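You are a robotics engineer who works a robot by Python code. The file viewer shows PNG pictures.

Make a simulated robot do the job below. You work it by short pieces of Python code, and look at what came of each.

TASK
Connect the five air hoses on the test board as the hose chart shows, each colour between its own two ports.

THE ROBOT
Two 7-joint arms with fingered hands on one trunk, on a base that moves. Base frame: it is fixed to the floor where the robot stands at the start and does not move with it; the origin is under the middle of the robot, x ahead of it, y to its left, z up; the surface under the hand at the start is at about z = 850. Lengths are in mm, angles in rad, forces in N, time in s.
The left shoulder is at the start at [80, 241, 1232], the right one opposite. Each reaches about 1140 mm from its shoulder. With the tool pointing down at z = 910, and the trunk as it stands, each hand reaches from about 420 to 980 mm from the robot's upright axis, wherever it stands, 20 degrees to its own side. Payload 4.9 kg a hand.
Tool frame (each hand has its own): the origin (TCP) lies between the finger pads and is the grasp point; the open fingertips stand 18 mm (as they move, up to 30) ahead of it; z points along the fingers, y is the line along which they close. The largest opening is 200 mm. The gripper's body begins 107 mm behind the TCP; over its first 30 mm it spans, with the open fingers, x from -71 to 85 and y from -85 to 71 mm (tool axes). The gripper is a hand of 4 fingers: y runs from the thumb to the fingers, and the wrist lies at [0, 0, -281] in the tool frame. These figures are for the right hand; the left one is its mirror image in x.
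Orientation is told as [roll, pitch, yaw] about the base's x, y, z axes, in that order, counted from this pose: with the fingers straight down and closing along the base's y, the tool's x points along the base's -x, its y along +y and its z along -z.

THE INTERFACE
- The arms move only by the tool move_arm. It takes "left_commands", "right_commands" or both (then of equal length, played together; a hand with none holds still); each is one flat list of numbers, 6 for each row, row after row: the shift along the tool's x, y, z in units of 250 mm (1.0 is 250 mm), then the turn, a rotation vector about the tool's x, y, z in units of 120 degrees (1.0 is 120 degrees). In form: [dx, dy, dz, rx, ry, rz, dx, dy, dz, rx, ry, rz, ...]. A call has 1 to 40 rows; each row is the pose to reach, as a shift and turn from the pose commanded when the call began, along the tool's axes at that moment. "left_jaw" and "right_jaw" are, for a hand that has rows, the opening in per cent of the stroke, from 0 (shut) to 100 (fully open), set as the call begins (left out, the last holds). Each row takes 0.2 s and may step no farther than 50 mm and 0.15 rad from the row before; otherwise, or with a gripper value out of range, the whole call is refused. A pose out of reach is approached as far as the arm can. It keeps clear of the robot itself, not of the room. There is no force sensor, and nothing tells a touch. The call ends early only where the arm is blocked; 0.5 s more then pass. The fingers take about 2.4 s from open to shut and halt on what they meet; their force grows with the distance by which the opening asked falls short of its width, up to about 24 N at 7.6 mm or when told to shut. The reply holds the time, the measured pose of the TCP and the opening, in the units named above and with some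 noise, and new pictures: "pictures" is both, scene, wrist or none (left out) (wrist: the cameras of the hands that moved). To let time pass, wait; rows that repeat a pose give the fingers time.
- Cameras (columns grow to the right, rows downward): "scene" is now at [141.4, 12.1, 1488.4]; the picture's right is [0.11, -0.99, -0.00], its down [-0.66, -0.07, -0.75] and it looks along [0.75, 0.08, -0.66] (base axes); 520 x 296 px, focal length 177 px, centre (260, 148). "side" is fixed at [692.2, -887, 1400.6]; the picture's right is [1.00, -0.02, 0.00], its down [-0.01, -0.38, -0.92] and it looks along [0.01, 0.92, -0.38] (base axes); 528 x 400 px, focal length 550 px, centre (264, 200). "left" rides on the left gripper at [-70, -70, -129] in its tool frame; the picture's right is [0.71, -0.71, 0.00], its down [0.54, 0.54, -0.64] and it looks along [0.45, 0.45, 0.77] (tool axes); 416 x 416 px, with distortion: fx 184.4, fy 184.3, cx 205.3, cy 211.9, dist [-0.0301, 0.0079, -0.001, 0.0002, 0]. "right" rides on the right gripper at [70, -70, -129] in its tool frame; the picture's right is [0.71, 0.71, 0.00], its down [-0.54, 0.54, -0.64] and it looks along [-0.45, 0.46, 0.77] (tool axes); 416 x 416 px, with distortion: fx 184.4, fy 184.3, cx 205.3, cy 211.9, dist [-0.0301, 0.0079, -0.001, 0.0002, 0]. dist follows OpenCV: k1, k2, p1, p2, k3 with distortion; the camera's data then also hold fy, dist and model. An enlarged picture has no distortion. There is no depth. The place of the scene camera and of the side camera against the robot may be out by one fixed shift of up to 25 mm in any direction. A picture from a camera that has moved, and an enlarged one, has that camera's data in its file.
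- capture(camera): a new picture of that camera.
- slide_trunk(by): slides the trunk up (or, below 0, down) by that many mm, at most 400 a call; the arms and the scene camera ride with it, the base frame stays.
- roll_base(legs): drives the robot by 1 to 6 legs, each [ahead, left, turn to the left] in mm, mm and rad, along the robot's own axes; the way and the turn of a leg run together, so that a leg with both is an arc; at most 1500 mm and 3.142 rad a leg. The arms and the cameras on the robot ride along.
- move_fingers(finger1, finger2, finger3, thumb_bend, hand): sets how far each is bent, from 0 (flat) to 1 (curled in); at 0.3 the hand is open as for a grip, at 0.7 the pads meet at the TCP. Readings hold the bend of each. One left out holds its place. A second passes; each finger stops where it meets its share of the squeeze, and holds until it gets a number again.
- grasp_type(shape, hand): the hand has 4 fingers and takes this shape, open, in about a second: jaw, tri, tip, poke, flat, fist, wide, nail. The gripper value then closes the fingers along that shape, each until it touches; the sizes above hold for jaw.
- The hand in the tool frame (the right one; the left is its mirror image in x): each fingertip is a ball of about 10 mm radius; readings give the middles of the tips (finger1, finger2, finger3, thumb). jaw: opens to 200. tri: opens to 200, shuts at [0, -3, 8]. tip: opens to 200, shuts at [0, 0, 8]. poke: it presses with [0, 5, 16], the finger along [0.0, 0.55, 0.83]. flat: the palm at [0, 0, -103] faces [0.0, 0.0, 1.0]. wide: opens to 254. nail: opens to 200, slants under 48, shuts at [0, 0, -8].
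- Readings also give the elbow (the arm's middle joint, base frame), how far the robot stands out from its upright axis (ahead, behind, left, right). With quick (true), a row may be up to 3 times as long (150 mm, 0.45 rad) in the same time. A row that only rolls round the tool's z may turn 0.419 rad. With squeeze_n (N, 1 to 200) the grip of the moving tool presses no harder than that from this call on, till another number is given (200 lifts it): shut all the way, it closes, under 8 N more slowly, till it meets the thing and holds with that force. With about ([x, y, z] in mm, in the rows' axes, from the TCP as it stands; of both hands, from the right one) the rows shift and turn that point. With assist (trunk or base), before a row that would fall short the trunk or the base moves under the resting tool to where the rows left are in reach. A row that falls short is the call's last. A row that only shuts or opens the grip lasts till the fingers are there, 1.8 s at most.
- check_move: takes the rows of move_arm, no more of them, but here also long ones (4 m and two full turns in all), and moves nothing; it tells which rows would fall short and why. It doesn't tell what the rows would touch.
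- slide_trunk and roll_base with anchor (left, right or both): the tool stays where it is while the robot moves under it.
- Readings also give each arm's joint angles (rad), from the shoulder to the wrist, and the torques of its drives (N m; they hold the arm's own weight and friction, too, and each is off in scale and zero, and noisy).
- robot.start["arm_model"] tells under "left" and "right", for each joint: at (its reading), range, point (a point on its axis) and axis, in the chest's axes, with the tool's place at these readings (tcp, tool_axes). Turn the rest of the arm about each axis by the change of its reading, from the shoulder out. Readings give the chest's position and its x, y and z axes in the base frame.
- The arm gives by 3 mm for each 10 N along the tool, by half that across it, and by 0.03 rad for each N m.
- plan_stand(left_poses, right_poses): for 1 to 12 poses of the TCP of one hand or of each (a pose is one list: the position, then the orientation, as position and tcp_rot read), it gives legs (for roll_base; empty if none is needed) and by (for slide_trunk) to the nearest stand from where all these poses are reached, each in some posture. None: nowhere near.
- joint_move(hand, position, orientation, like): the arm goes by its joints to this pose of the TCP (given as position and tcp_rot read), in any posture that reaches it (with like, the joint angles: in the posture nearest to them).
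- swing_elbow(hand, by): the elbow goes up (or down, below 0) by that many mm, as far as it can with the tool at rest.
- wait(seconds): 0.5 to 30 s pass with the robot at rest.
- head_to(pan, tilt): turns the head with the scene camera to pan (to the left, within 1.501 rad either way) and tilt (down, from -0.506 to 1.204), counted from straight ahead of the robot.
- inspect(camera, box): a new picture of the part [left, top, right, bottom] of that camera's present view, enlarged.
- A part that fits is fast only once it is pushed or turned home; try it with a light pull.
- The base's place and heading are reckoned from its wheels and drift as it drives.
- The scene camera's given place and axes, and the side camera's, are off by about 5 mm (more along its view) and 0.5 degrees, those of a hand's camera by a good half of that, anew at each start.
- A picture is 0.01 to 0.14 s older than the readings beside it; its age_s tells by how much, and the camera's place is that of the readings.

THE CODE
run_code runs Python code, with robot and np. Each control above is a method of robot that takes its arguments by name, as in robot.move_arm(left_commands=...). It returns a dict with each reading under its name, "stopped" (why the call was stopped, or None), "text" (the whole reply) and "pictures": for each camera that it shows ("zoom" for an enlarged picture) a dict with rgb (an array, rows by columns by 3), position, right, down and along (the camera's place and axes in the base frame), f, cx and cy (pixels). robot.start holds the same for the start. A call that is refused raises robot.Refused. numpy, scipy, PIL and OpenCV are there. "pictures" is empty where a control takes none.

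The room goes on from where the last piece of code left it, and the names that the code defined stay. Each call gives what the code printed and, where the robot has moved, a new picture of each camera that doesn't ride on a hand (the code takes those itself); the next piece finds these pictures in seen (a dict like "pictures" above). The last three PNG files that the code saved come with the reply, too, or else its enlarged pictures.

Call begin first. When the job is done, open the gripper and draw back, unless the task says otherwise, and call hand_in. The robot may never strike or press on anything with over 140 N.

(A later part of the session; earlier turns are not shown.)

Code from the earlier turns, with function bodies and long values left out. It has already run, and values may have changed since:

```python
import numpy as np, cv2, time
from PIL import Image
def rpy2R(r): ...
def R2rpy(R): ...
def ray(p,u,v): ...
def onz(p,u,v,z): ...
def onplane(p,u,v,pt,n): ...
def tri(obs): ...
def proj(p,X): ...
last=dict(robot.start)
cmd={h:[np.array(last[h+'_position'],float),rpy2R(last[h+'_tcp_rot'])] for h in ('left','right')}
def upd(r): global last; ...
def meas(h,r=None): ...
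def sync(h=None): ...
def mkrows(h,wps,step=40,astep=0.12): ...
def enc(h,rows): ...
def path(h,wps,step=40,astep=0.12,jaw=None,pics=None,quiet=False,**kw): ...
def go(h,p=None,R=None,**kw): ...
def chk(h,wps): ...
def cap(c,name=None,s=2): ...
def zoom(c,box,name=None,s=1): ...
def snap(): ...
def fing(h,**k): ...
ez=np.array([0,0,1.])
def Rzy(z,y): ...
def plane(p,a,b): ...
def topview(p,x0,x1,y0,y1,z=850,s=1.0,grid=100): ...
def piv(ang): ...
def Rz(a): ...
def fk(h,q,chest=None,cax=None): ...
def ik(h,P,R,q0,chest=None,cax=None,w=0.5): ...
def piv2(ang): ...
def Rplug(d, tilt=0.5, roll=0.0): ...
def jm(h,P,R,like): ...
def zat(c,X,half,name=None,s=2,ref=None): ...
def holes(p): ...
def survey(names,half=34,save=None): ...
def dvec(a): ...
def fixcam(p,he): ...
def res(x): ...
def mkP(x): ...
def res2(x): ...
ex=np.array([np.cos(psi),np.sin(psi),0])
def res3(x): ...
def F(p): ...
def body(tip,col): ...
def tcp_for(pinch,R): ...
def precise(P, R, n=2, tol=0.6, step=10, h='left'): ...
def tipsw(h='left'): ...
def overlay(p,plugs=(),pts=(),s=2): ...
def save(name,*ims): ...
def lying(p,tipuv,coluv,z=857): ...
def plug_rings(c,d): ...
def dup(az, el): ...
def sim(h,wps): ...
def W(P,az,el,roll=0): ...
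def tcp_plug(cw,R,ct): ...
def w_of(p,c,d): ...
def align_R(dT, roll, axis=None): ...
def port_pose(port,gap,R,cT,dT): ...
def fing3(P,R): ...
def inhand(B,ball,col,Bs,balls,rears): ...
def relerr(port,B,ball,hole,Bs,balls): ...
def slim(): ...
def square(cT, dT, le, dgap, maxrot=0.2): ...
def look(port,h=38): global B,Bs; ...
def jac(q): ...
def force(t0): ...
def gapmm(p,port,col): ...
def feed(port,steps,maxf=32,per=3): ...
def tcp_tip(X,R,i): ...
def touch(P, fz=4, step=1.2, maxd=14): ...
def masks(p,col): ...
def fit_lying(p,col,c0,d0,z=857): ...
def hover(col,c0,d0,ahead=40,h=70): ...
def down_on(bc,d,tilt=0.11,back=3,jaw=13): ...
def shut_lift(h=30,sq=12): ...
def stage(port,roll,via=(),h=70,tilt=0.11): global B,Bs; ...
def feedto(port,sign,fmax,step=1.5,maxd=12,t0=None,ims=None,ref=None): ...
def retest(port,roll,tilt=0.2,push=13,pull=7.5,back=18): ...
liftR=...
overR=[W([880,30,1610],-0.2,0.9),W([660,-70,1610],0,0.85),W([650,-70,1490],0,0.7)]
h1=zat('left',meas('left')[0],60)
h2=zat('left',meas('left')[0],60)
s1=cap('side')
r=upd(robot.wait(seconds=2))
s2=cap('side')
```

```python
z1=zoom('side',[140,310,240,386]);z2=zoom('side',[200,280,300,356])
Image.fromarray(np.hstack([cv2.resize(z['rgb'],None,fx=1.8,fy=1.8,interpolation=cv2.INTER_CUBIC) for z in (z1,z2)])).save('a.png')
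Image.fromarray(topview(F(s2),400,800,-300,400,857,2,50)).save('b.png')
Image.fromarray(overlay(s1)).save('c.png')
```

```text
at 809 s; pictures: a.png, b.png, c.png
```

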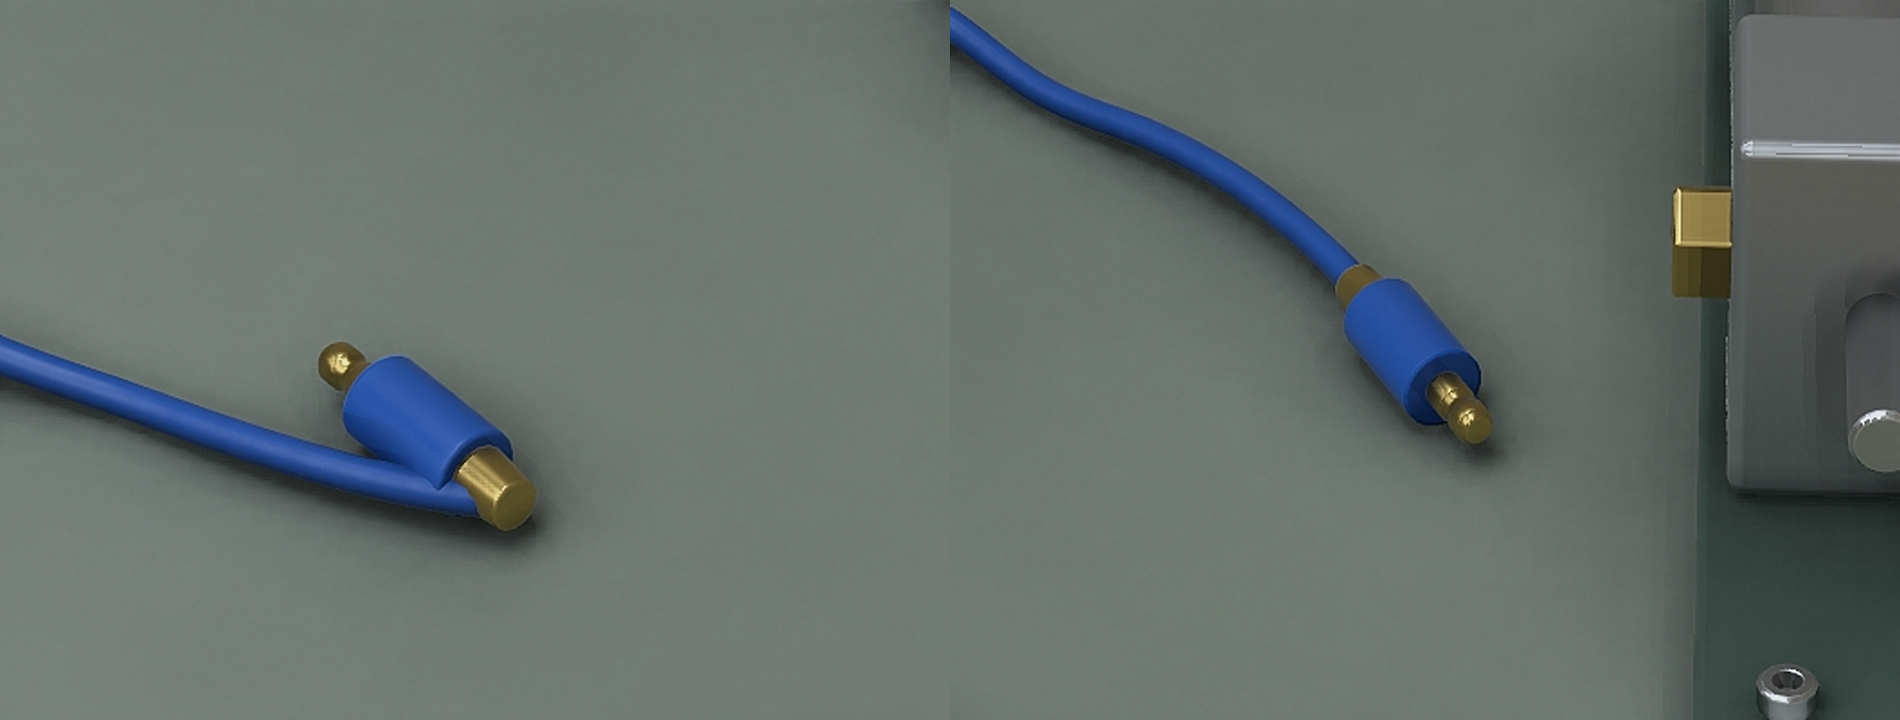

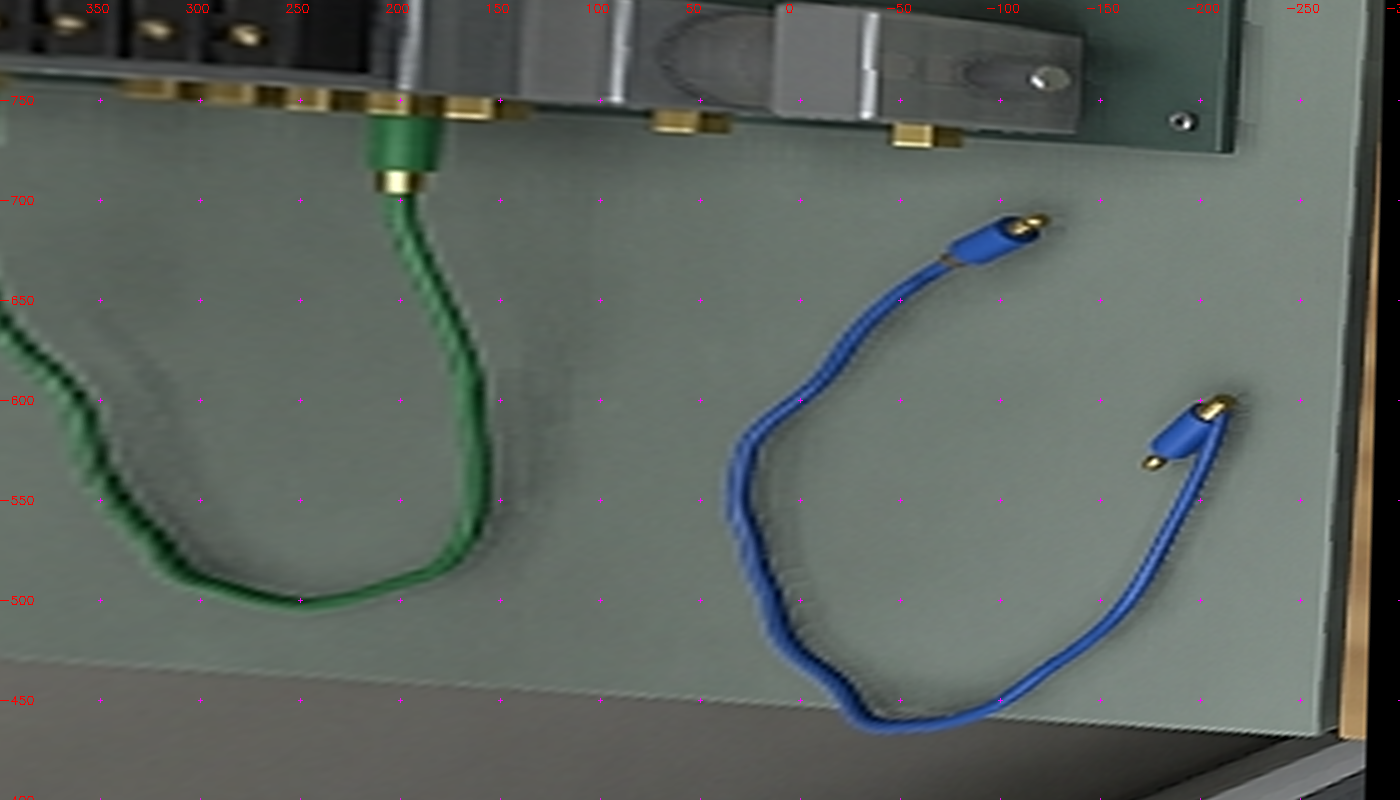

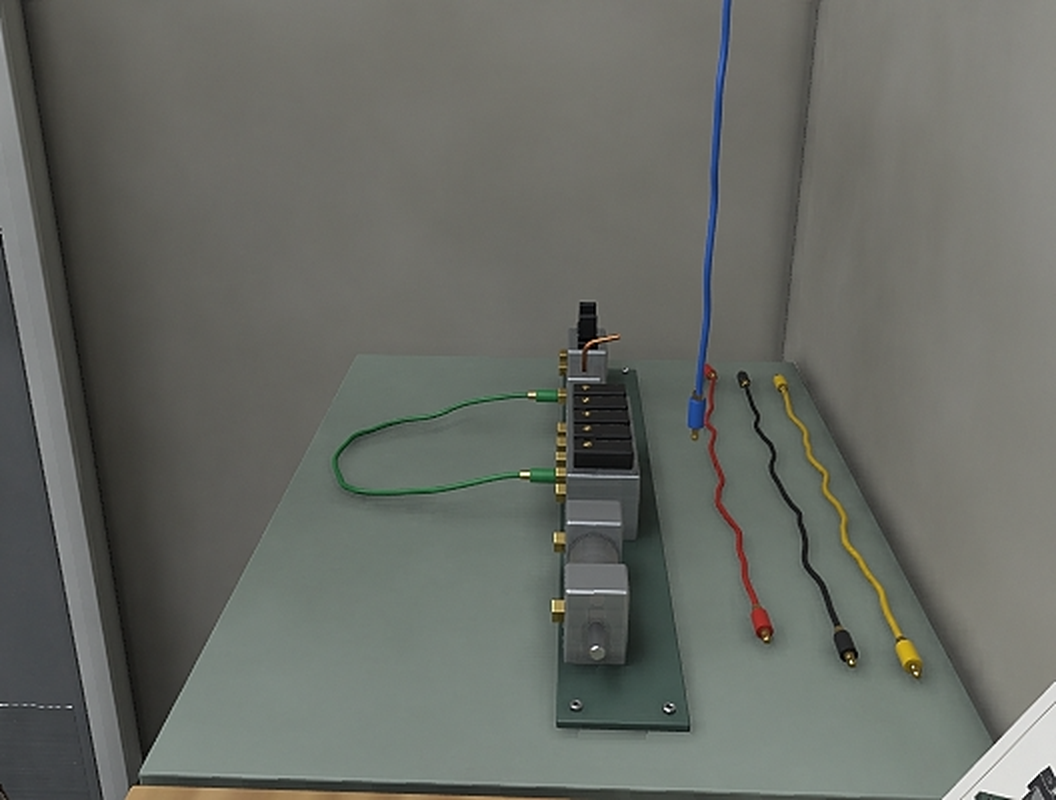

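```python
r=go('left',jaw=13,quiet=True)
R=Rplug(dup(0.2,0),-0.3,0)
X=np.array([704,-95,862.])
wp=[W([620,-100,1300],0.1,0.3),(tcp_tip(X+ez*130,R,2),R),(tcp_tip(X+ez*40-ex*10,R,2),R)]
if sim('left',wp+[(tcp_tip(X,R,2),R),(tcp_tip(X-ex*50,R,2),R)]):
    r=path('left',wp,step=30);r=upd(robot.wait(seconds=0.5));print(tipsw())
    ref=cap('side');S=zat('side',[690,-100,870],60,ref=ref);save('a.png',overlay(S,[],[X]))
    Image.fromarray(topview(F(ref),560,800,-260,40,857,3,20)).save('b.png')
```

```text
left at [ 552.3 -116.   931.7] rpy [-0.006 -0.297 -2.997] err [-0.251 -1.515 -1.416] 0.007 w 26.7 t 815.6
[[ 420.336 -135.742  984.76 ]
 [ 554.366 -138.946  923.88 ]
 [ 694.869  -95.574  901.414]
 [ 547.686  -93.742  924.928]]
at 816 s; pictures: scene, side, a.png, b.png
```

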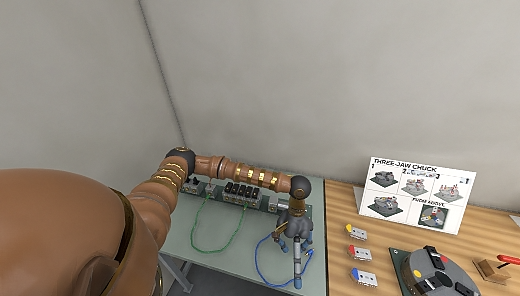

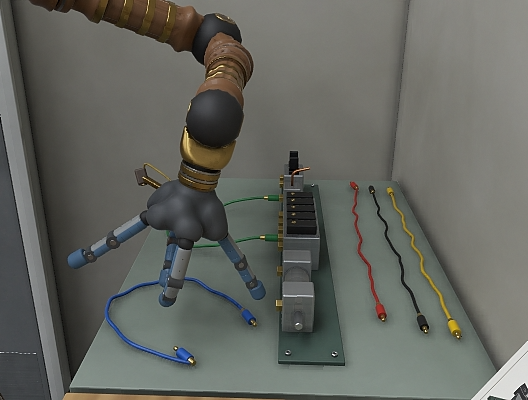

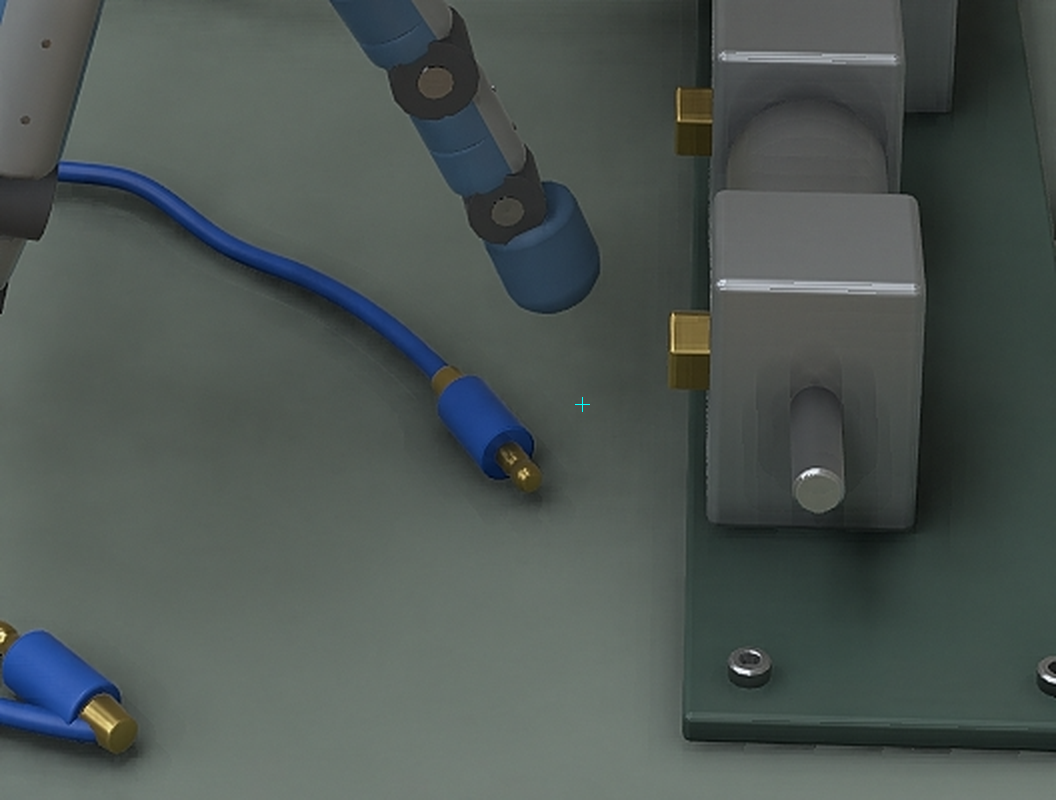

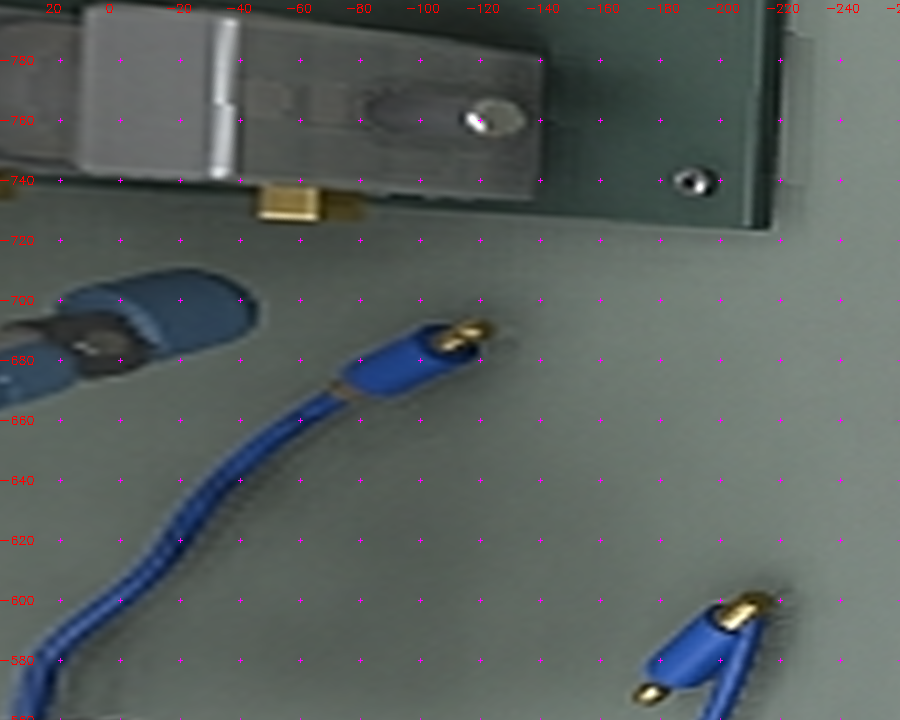

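```python
X=np.array([704,-87,863.5])
r=path('left',[(tcp_tip(X+ez*25,R,2),R),(tcp_tip(X,R,2),R)],step=6);r=upd(robot.wait(seconds=0.5));print(tipsw()[2])
r=go('left',tcp_tip(X+[-50,-8,0],R,2),R,step=5);print(tipsw()[2])
r=go('left',cmd['left'][0]+[6,0,70],R,step=12)
ref=cap('side');Image.fromarray(topview(F(ref),420,800,-280,140,857,2.2,20)).save('b.png')
```

```text
left at [ 562.8 -107.8  892.2] rpy [-0.008 -0.296 -2.998] err [ 0.268 -0.712 -2.416] 0.009 w 26.7 t 818.4
[704.717 -87.987 862.757]
left at [ 513.3 -117.1  891.7] rpy [-0.004 -0.293 -2.997] err [ 0.768 -2.012 -2.916] 0.009 w 26.7 t 821.6
[654.886 -96.332 861.586]
left at [ 520.2 -116.6  962.1] rpy [-0.006 -0.299 -2.997] err [ 1.668 -1.512 -2.516] 0.007 w 26.7 t 823.3
at 823 s; pictures: scene, side, b.png
```

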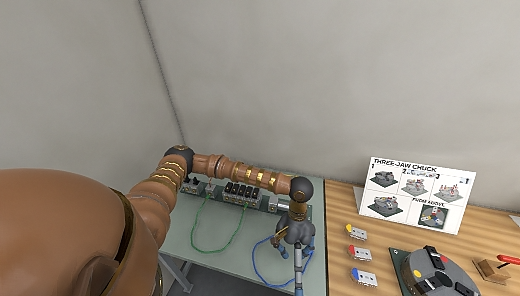

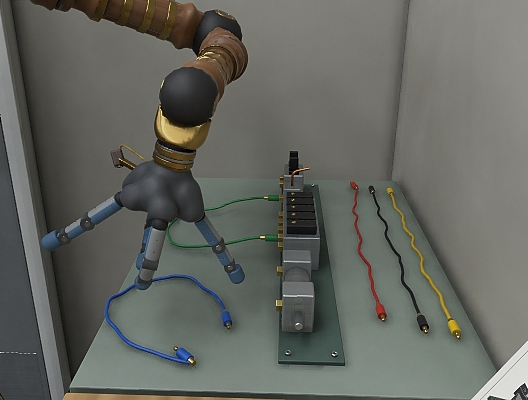

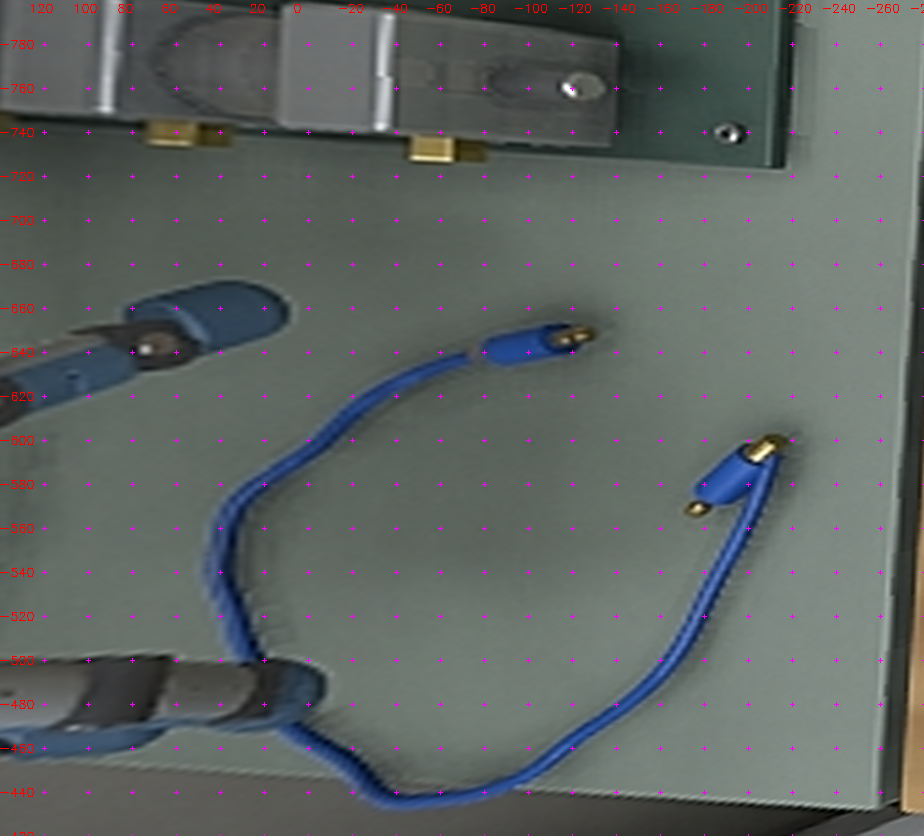

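```python
r=path('left',[W([580,-110,1030],-0.3,0.0),W([640,-135,1000],-1.38,0.1)],step=30)
bc,d=hover('blue',[643,-102],dup(-1.38,0));print(last['left_joint angles'],last['left_elbow'])
```

```text
left at [ 640.9 -135.8  997.6] rpy [-0.004  0.099  1.699] err [ 0.9 -0.8 -2.4] 0.005 w 26.7 t 826.9
left at [ 649.3 -143.1  924. ] rpy [-0.006  0.097  1.699] err [ 1.097 -1.44  -3.   ] 0.007 w 26.7 t 828.0
plug [ 631. -186.  857.] [0.993 0.119 0.   ] score 0
[0.735, 1.386, -1.96, 2.019, 1.194, -1.216, -1.337] [637.8, 284.9, 1326.9]
at 829 s; pictures: scene, side, a.png
```

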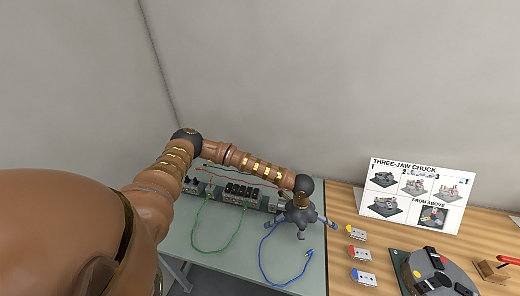

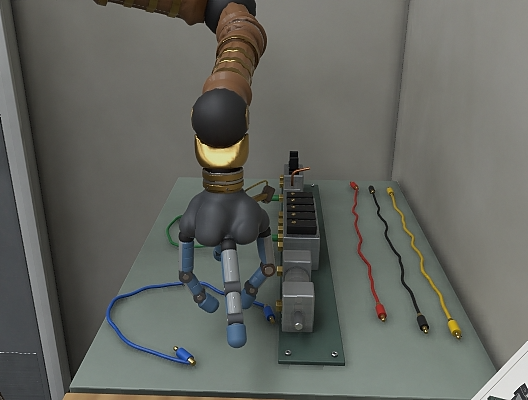

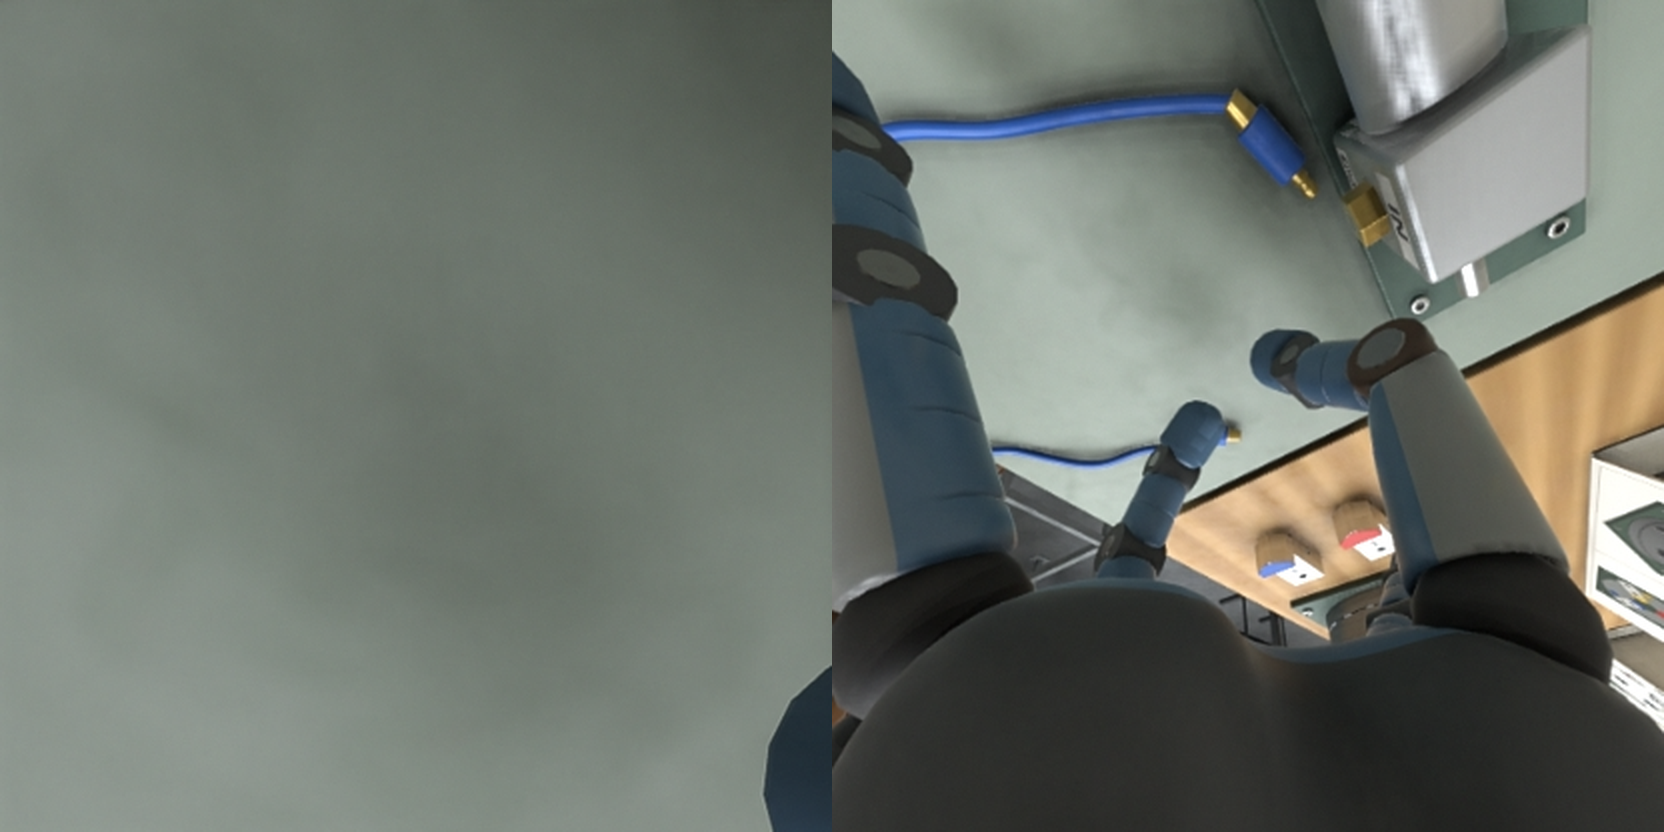

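```python
r=path('left',[W([630,-140,1010],-1.38,0.1),W([590,-160,1010],0,0.1),W([590,-170,1000],1.4,0.1)],step=30)
r=upd(robot.wait(seconds=0.5));print(last['left_joint angles'],last['left_elbow'])
ref=cap('left');M=zat('left',[583,-190,857],45,ref=ref);bc,d=fit_lying(M,'blue',[583,-193],dup(2.3,0))
save('a.png',overlay(M,[(bc,d)]),overlay(ref))
Image.fromarray(topview(F(ref),440,720,-420,-60,853,3,20)).save('b.png')
```

```text
left at [ 590.6 -173.   997.9] rpy [ 0.001  0.102 -1.8  ] err [ 0.6 -3.  -2.1] 0.003 w 26.7 t 834.4
[0.588, 1.227, -1.695, 2.087, 1.21, -1.737, 1.578] [643.3, 214.1, 1264.8]
plug [ 583.42  -201.278  857.   ] [-0.661  0.75   0.   ] score 4586
at 835 s; pictures: scene, side, a.png, b.png
```

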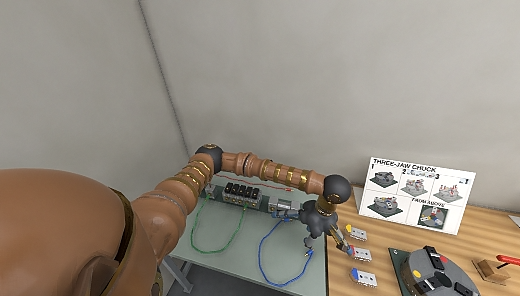

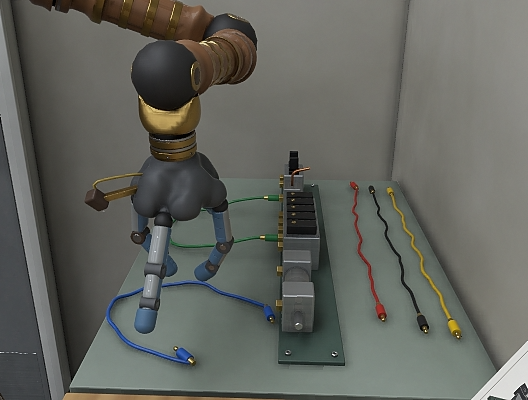

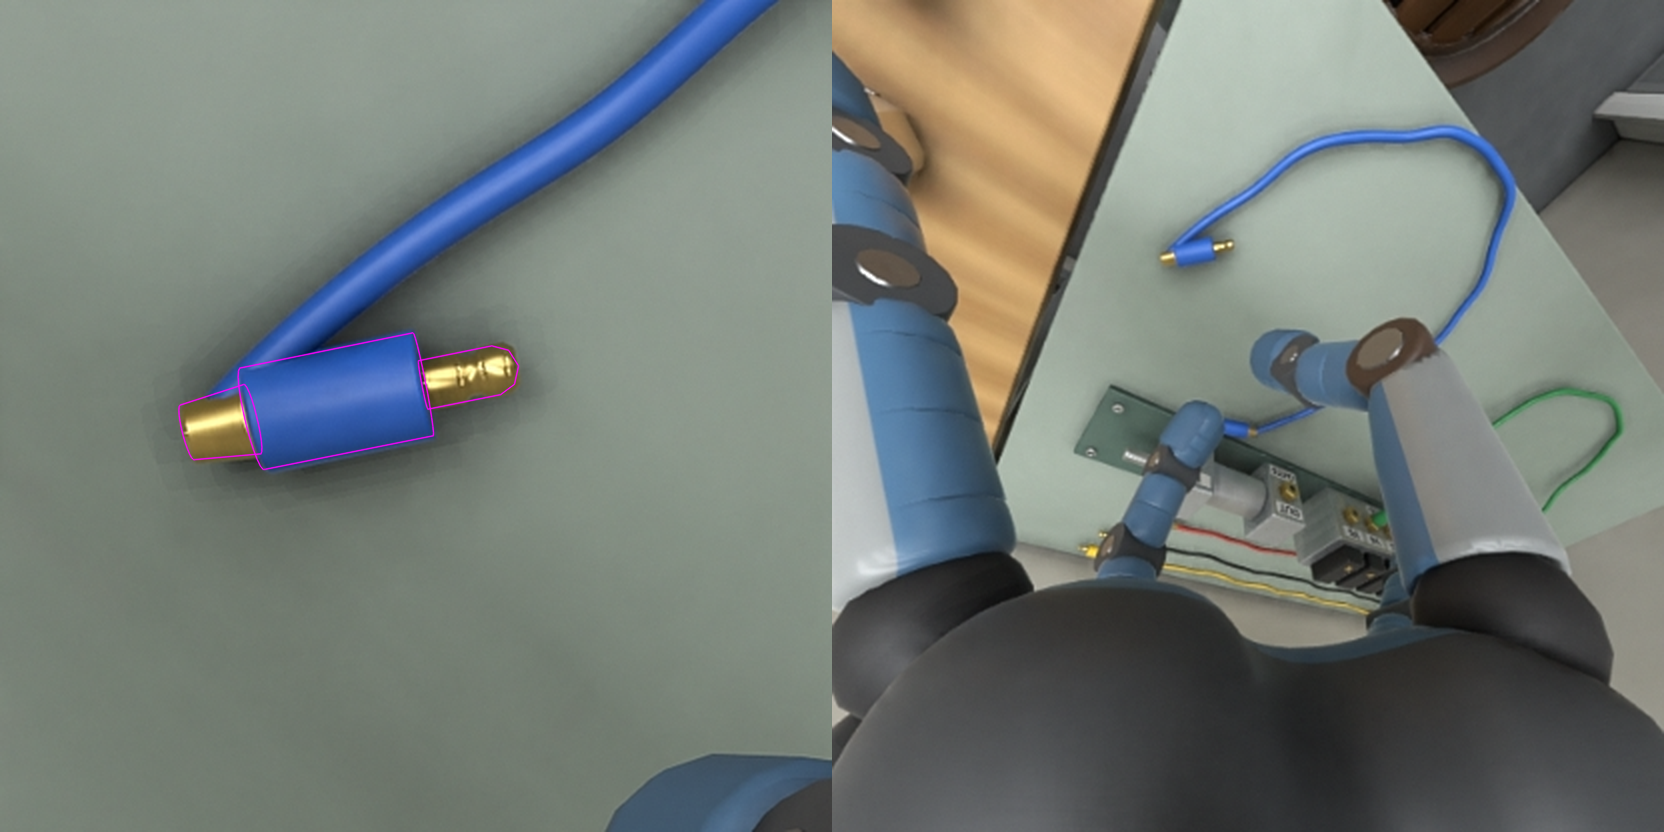

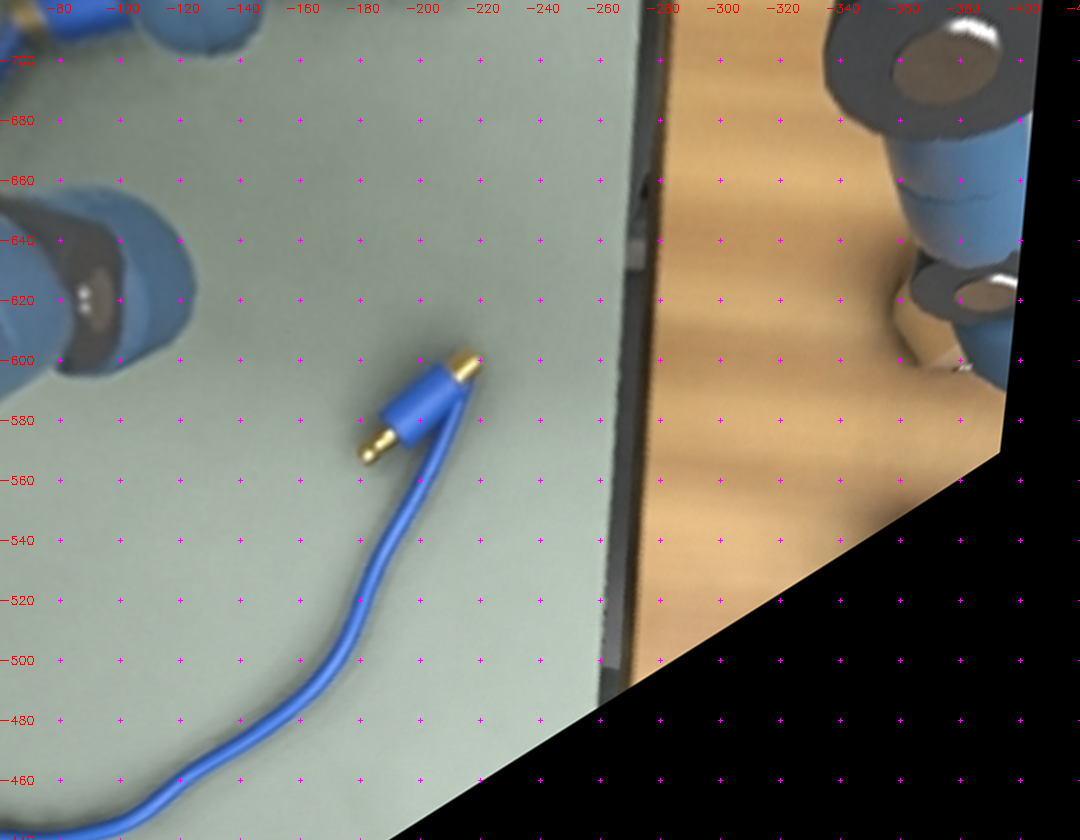

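```python
R=Rplug(d,0.09,0)
r=go('left',np.array([bc[0],bc[1],950.]),R,step=20,astep=0.1,jaw=17)
t0=down_on(bc,d,tilt=0.09,back=-1,jaw=17);print(last['left_fingertips'],tipsw())
A=zat('left',bc,45);S=zat('side',bc,40);save('a.png',overlay(A,[(bc,d)]),overlay(S))
```

```text
left at [ 584.2 -202.7  947.5] rpy [ 0.003  0.097 -0.849] err [ 0.78  -1.422 -2.5  ] 0.008 w 34.6 t 837.4
precise err [ 0.866  1.568 -0.168] [ 0.004  0.002 -0.   ]
touch after 4.8 F [ 1.3 -0.8 -7.2] lag 2.4 tips z [866.9 860.6 895.9 862. ]
[[-144.0, 0.0, -11.0], [-0.7, 26.1, 8.9], [145.7, -0.2, -12.5], [0.3, -26.5, 7.8]] [[ 678.031 -307.651  866.891]
 [ 602.178 -181.88   860.57 ]
 [ 487.644  -91.222  895.865]
 [ 562.089 -215.937  861.969]]
at 845 s; pictures: scene, side, a.png
```

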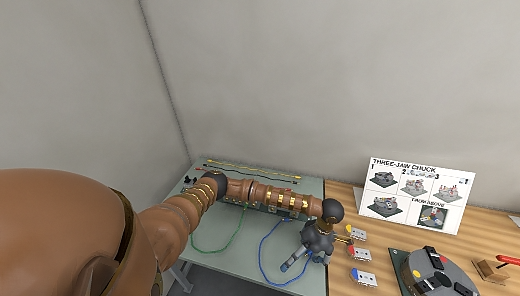

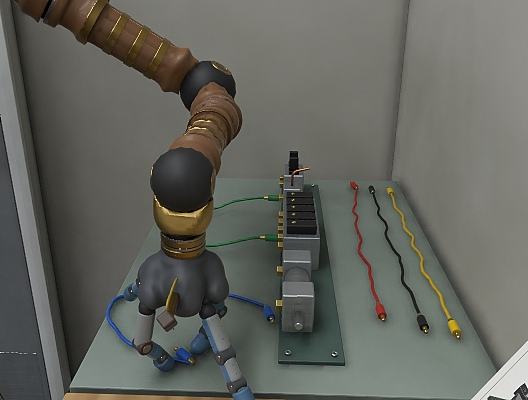

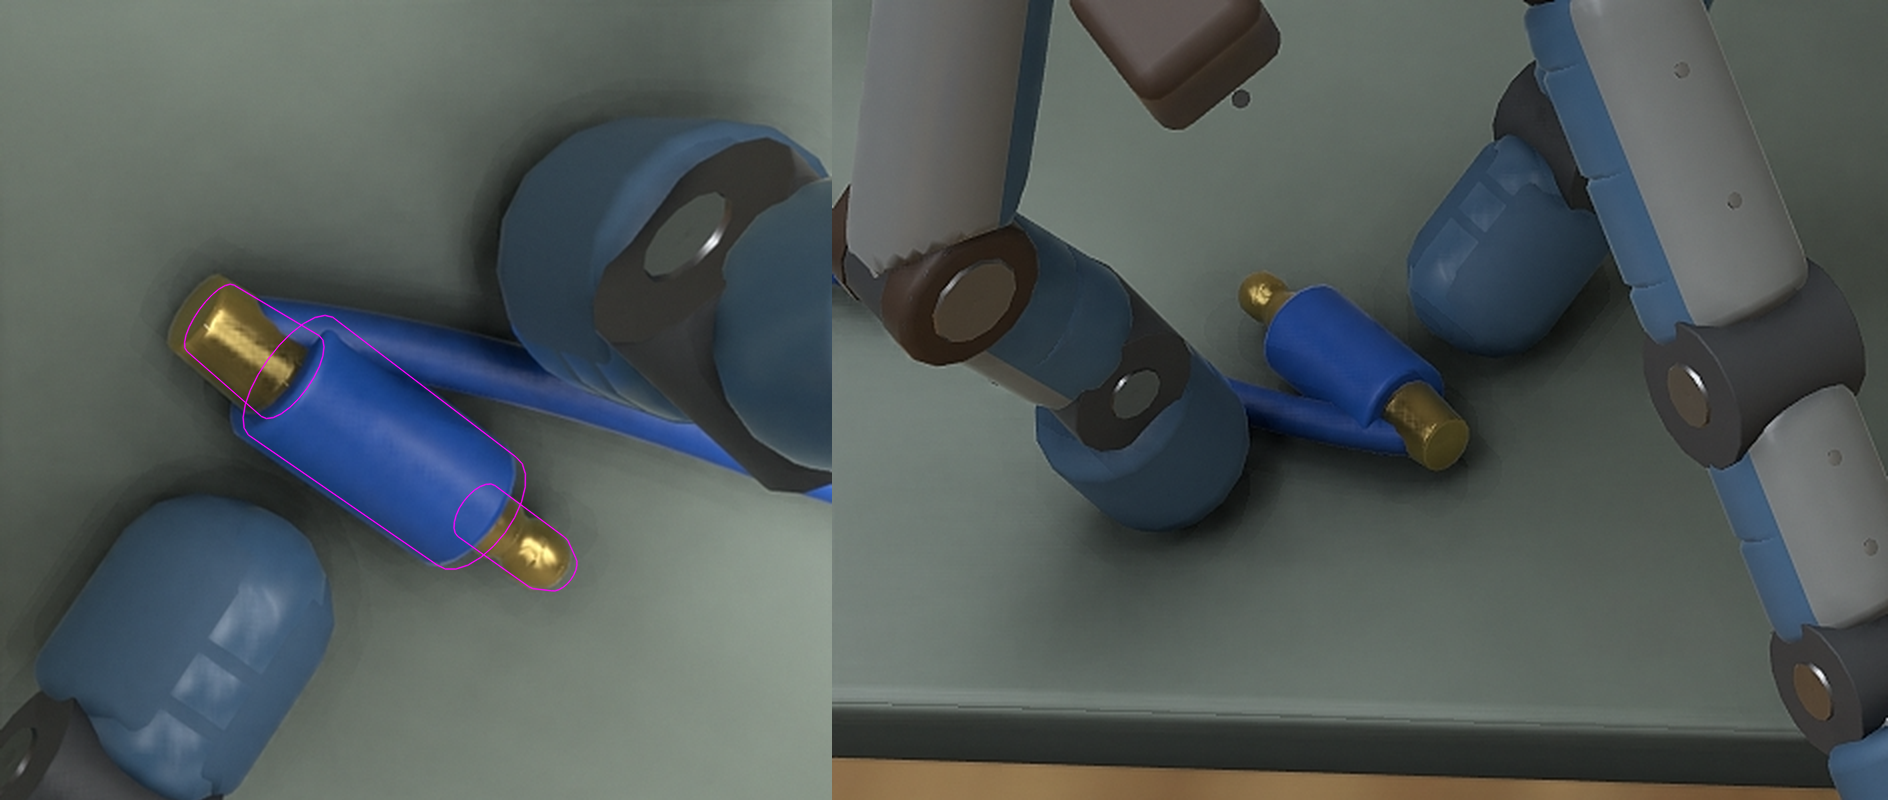

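```python
r=go('left',cmd['left'][0]+ez*0.8,quiet=True)
r=go('left',jaw=0,squeeze_n=9,quiet=True);print('shut',r['left_fingertips'],r['left_gripper_width'])
A=zat('left',meas('left')[0],45)
r=go('left',cmd['left'][0]+ez*40,step=8,quiet=True);print('lift',r['left_fingertips'],r['left_gripper_width'])
A2=zat('left',meas('left')[0],45);save('a.png',overlay(A),overlay(A2));S=zat('side',meas('left')[0],40);save('b.png',overlay(S))
```

```text
shut [[-142.0, 0.5, -10.0], [-0.2, 19.2, 8.4], [145.7, -0.2, -12.5], [0.0, -17.8, 7.7]] 17.8
lift [[-124.3, -0.5, 2.4], [0.7, 18.3, 9.1], [117.8, 0.6, 5.7], [-0.3, -8.6, 8.1]] 6.8
at 849 s; pictures: scene, side, a.png, b.png
```

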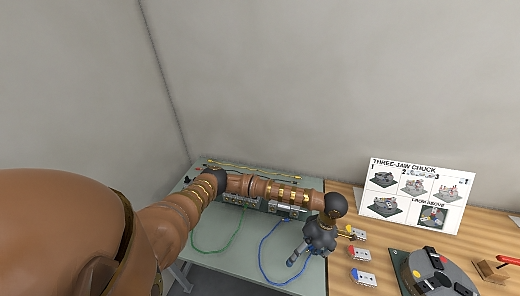

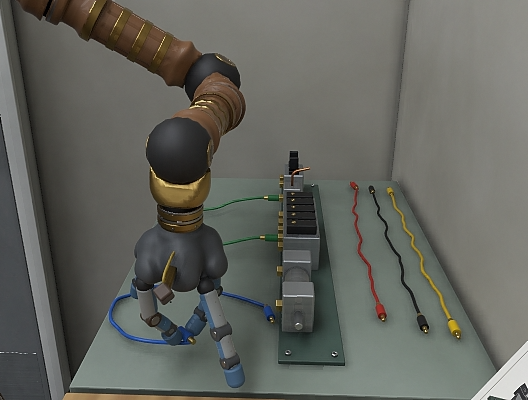

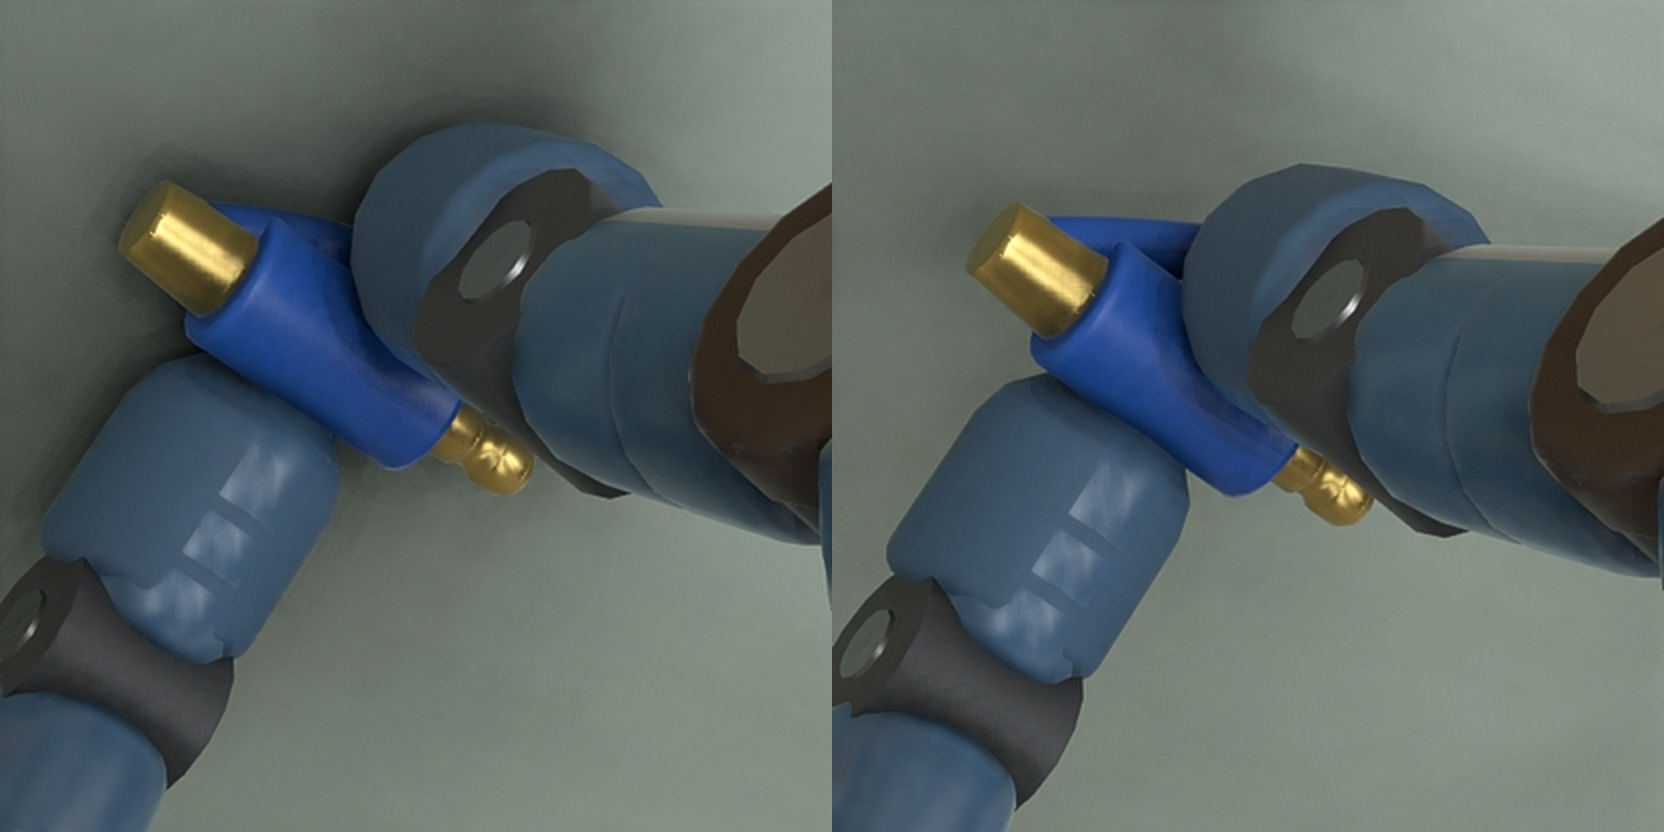

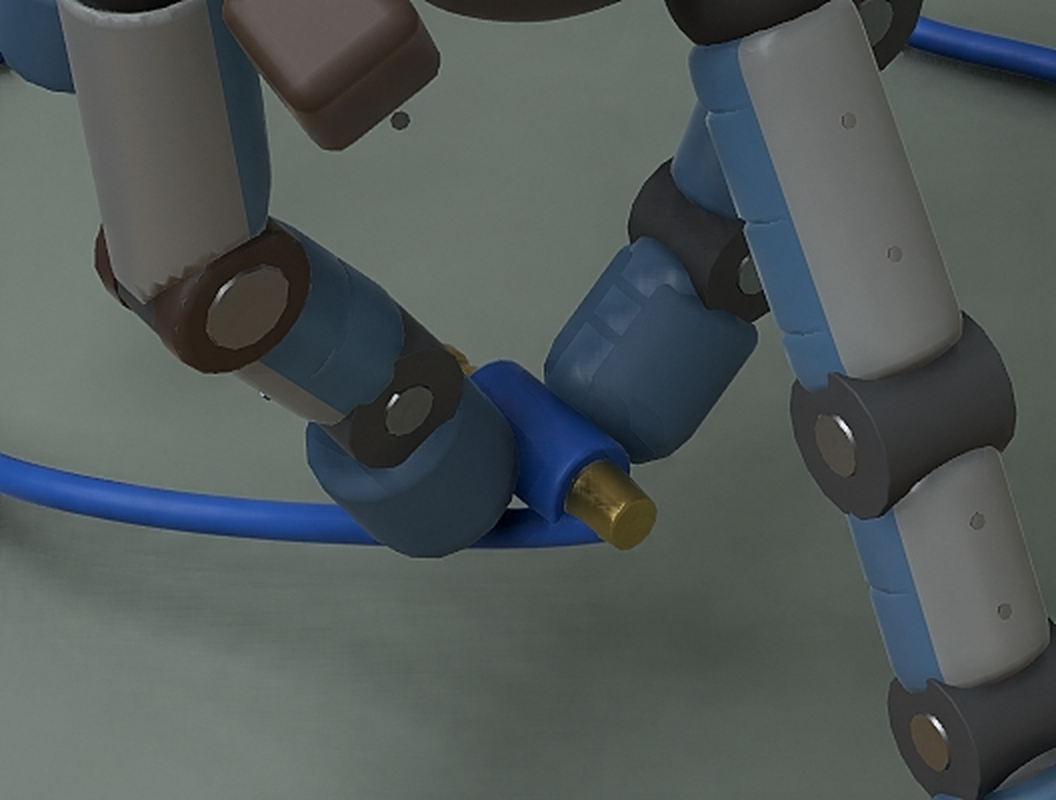

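```python
wp1=[W([585,-190,990],1.5,0.1),W([600,-160,1100],0.6,0.1),W([630,-60,1220],0.2,0.2)]
wp2=[W([650,120,1240],0.2,0.2),W([650,280,1170],0.2,0.15),W([630,420,1040],0.1,0.1)]
if sim('left',wp1+wp2):
    r=path('left',wp1,step=20,astep=0.08);print(r['left_fingertips']);s1=cap('side');h1=zat('left',meas('left')[0],45);save('a.png',overlay(s1),overlay(h1))
    r=path('left',wp2,step=20,astep=0.08);print(r['left_fingertips']);s1=cap('side');h1=zat('left',meas('left')[0],45);save('b.png',overlay(s1),overlay(h1))
```

```text
left at [ 630.1  -62.  1218. ] rpy [-0.01   0.204 -2.997] err [ 0.1 -2.  -2. ] 0.013 w 6.8 t 856.1
[[-124.6, 0.5, 2.8], [0.7, 18.3, 9.1], [115.0, 0.0, 6.3], [-0.3, -8.6, 8.1]]
left at [ 630.6  417.9 1039. ] rpy [-0.006  0.1   -3.103] err [ 0.6 -2.1 -1. ] 0.006 w 6.9 t 863.5
[[-124.6, 0.5, 2.8], [0.7, 18.3, 9.1], [115.0, 0.0, 6.3], [-0.3, -8.6, 8.1]]
at 864 s; pictures: scene, side, a.png, b.png
```

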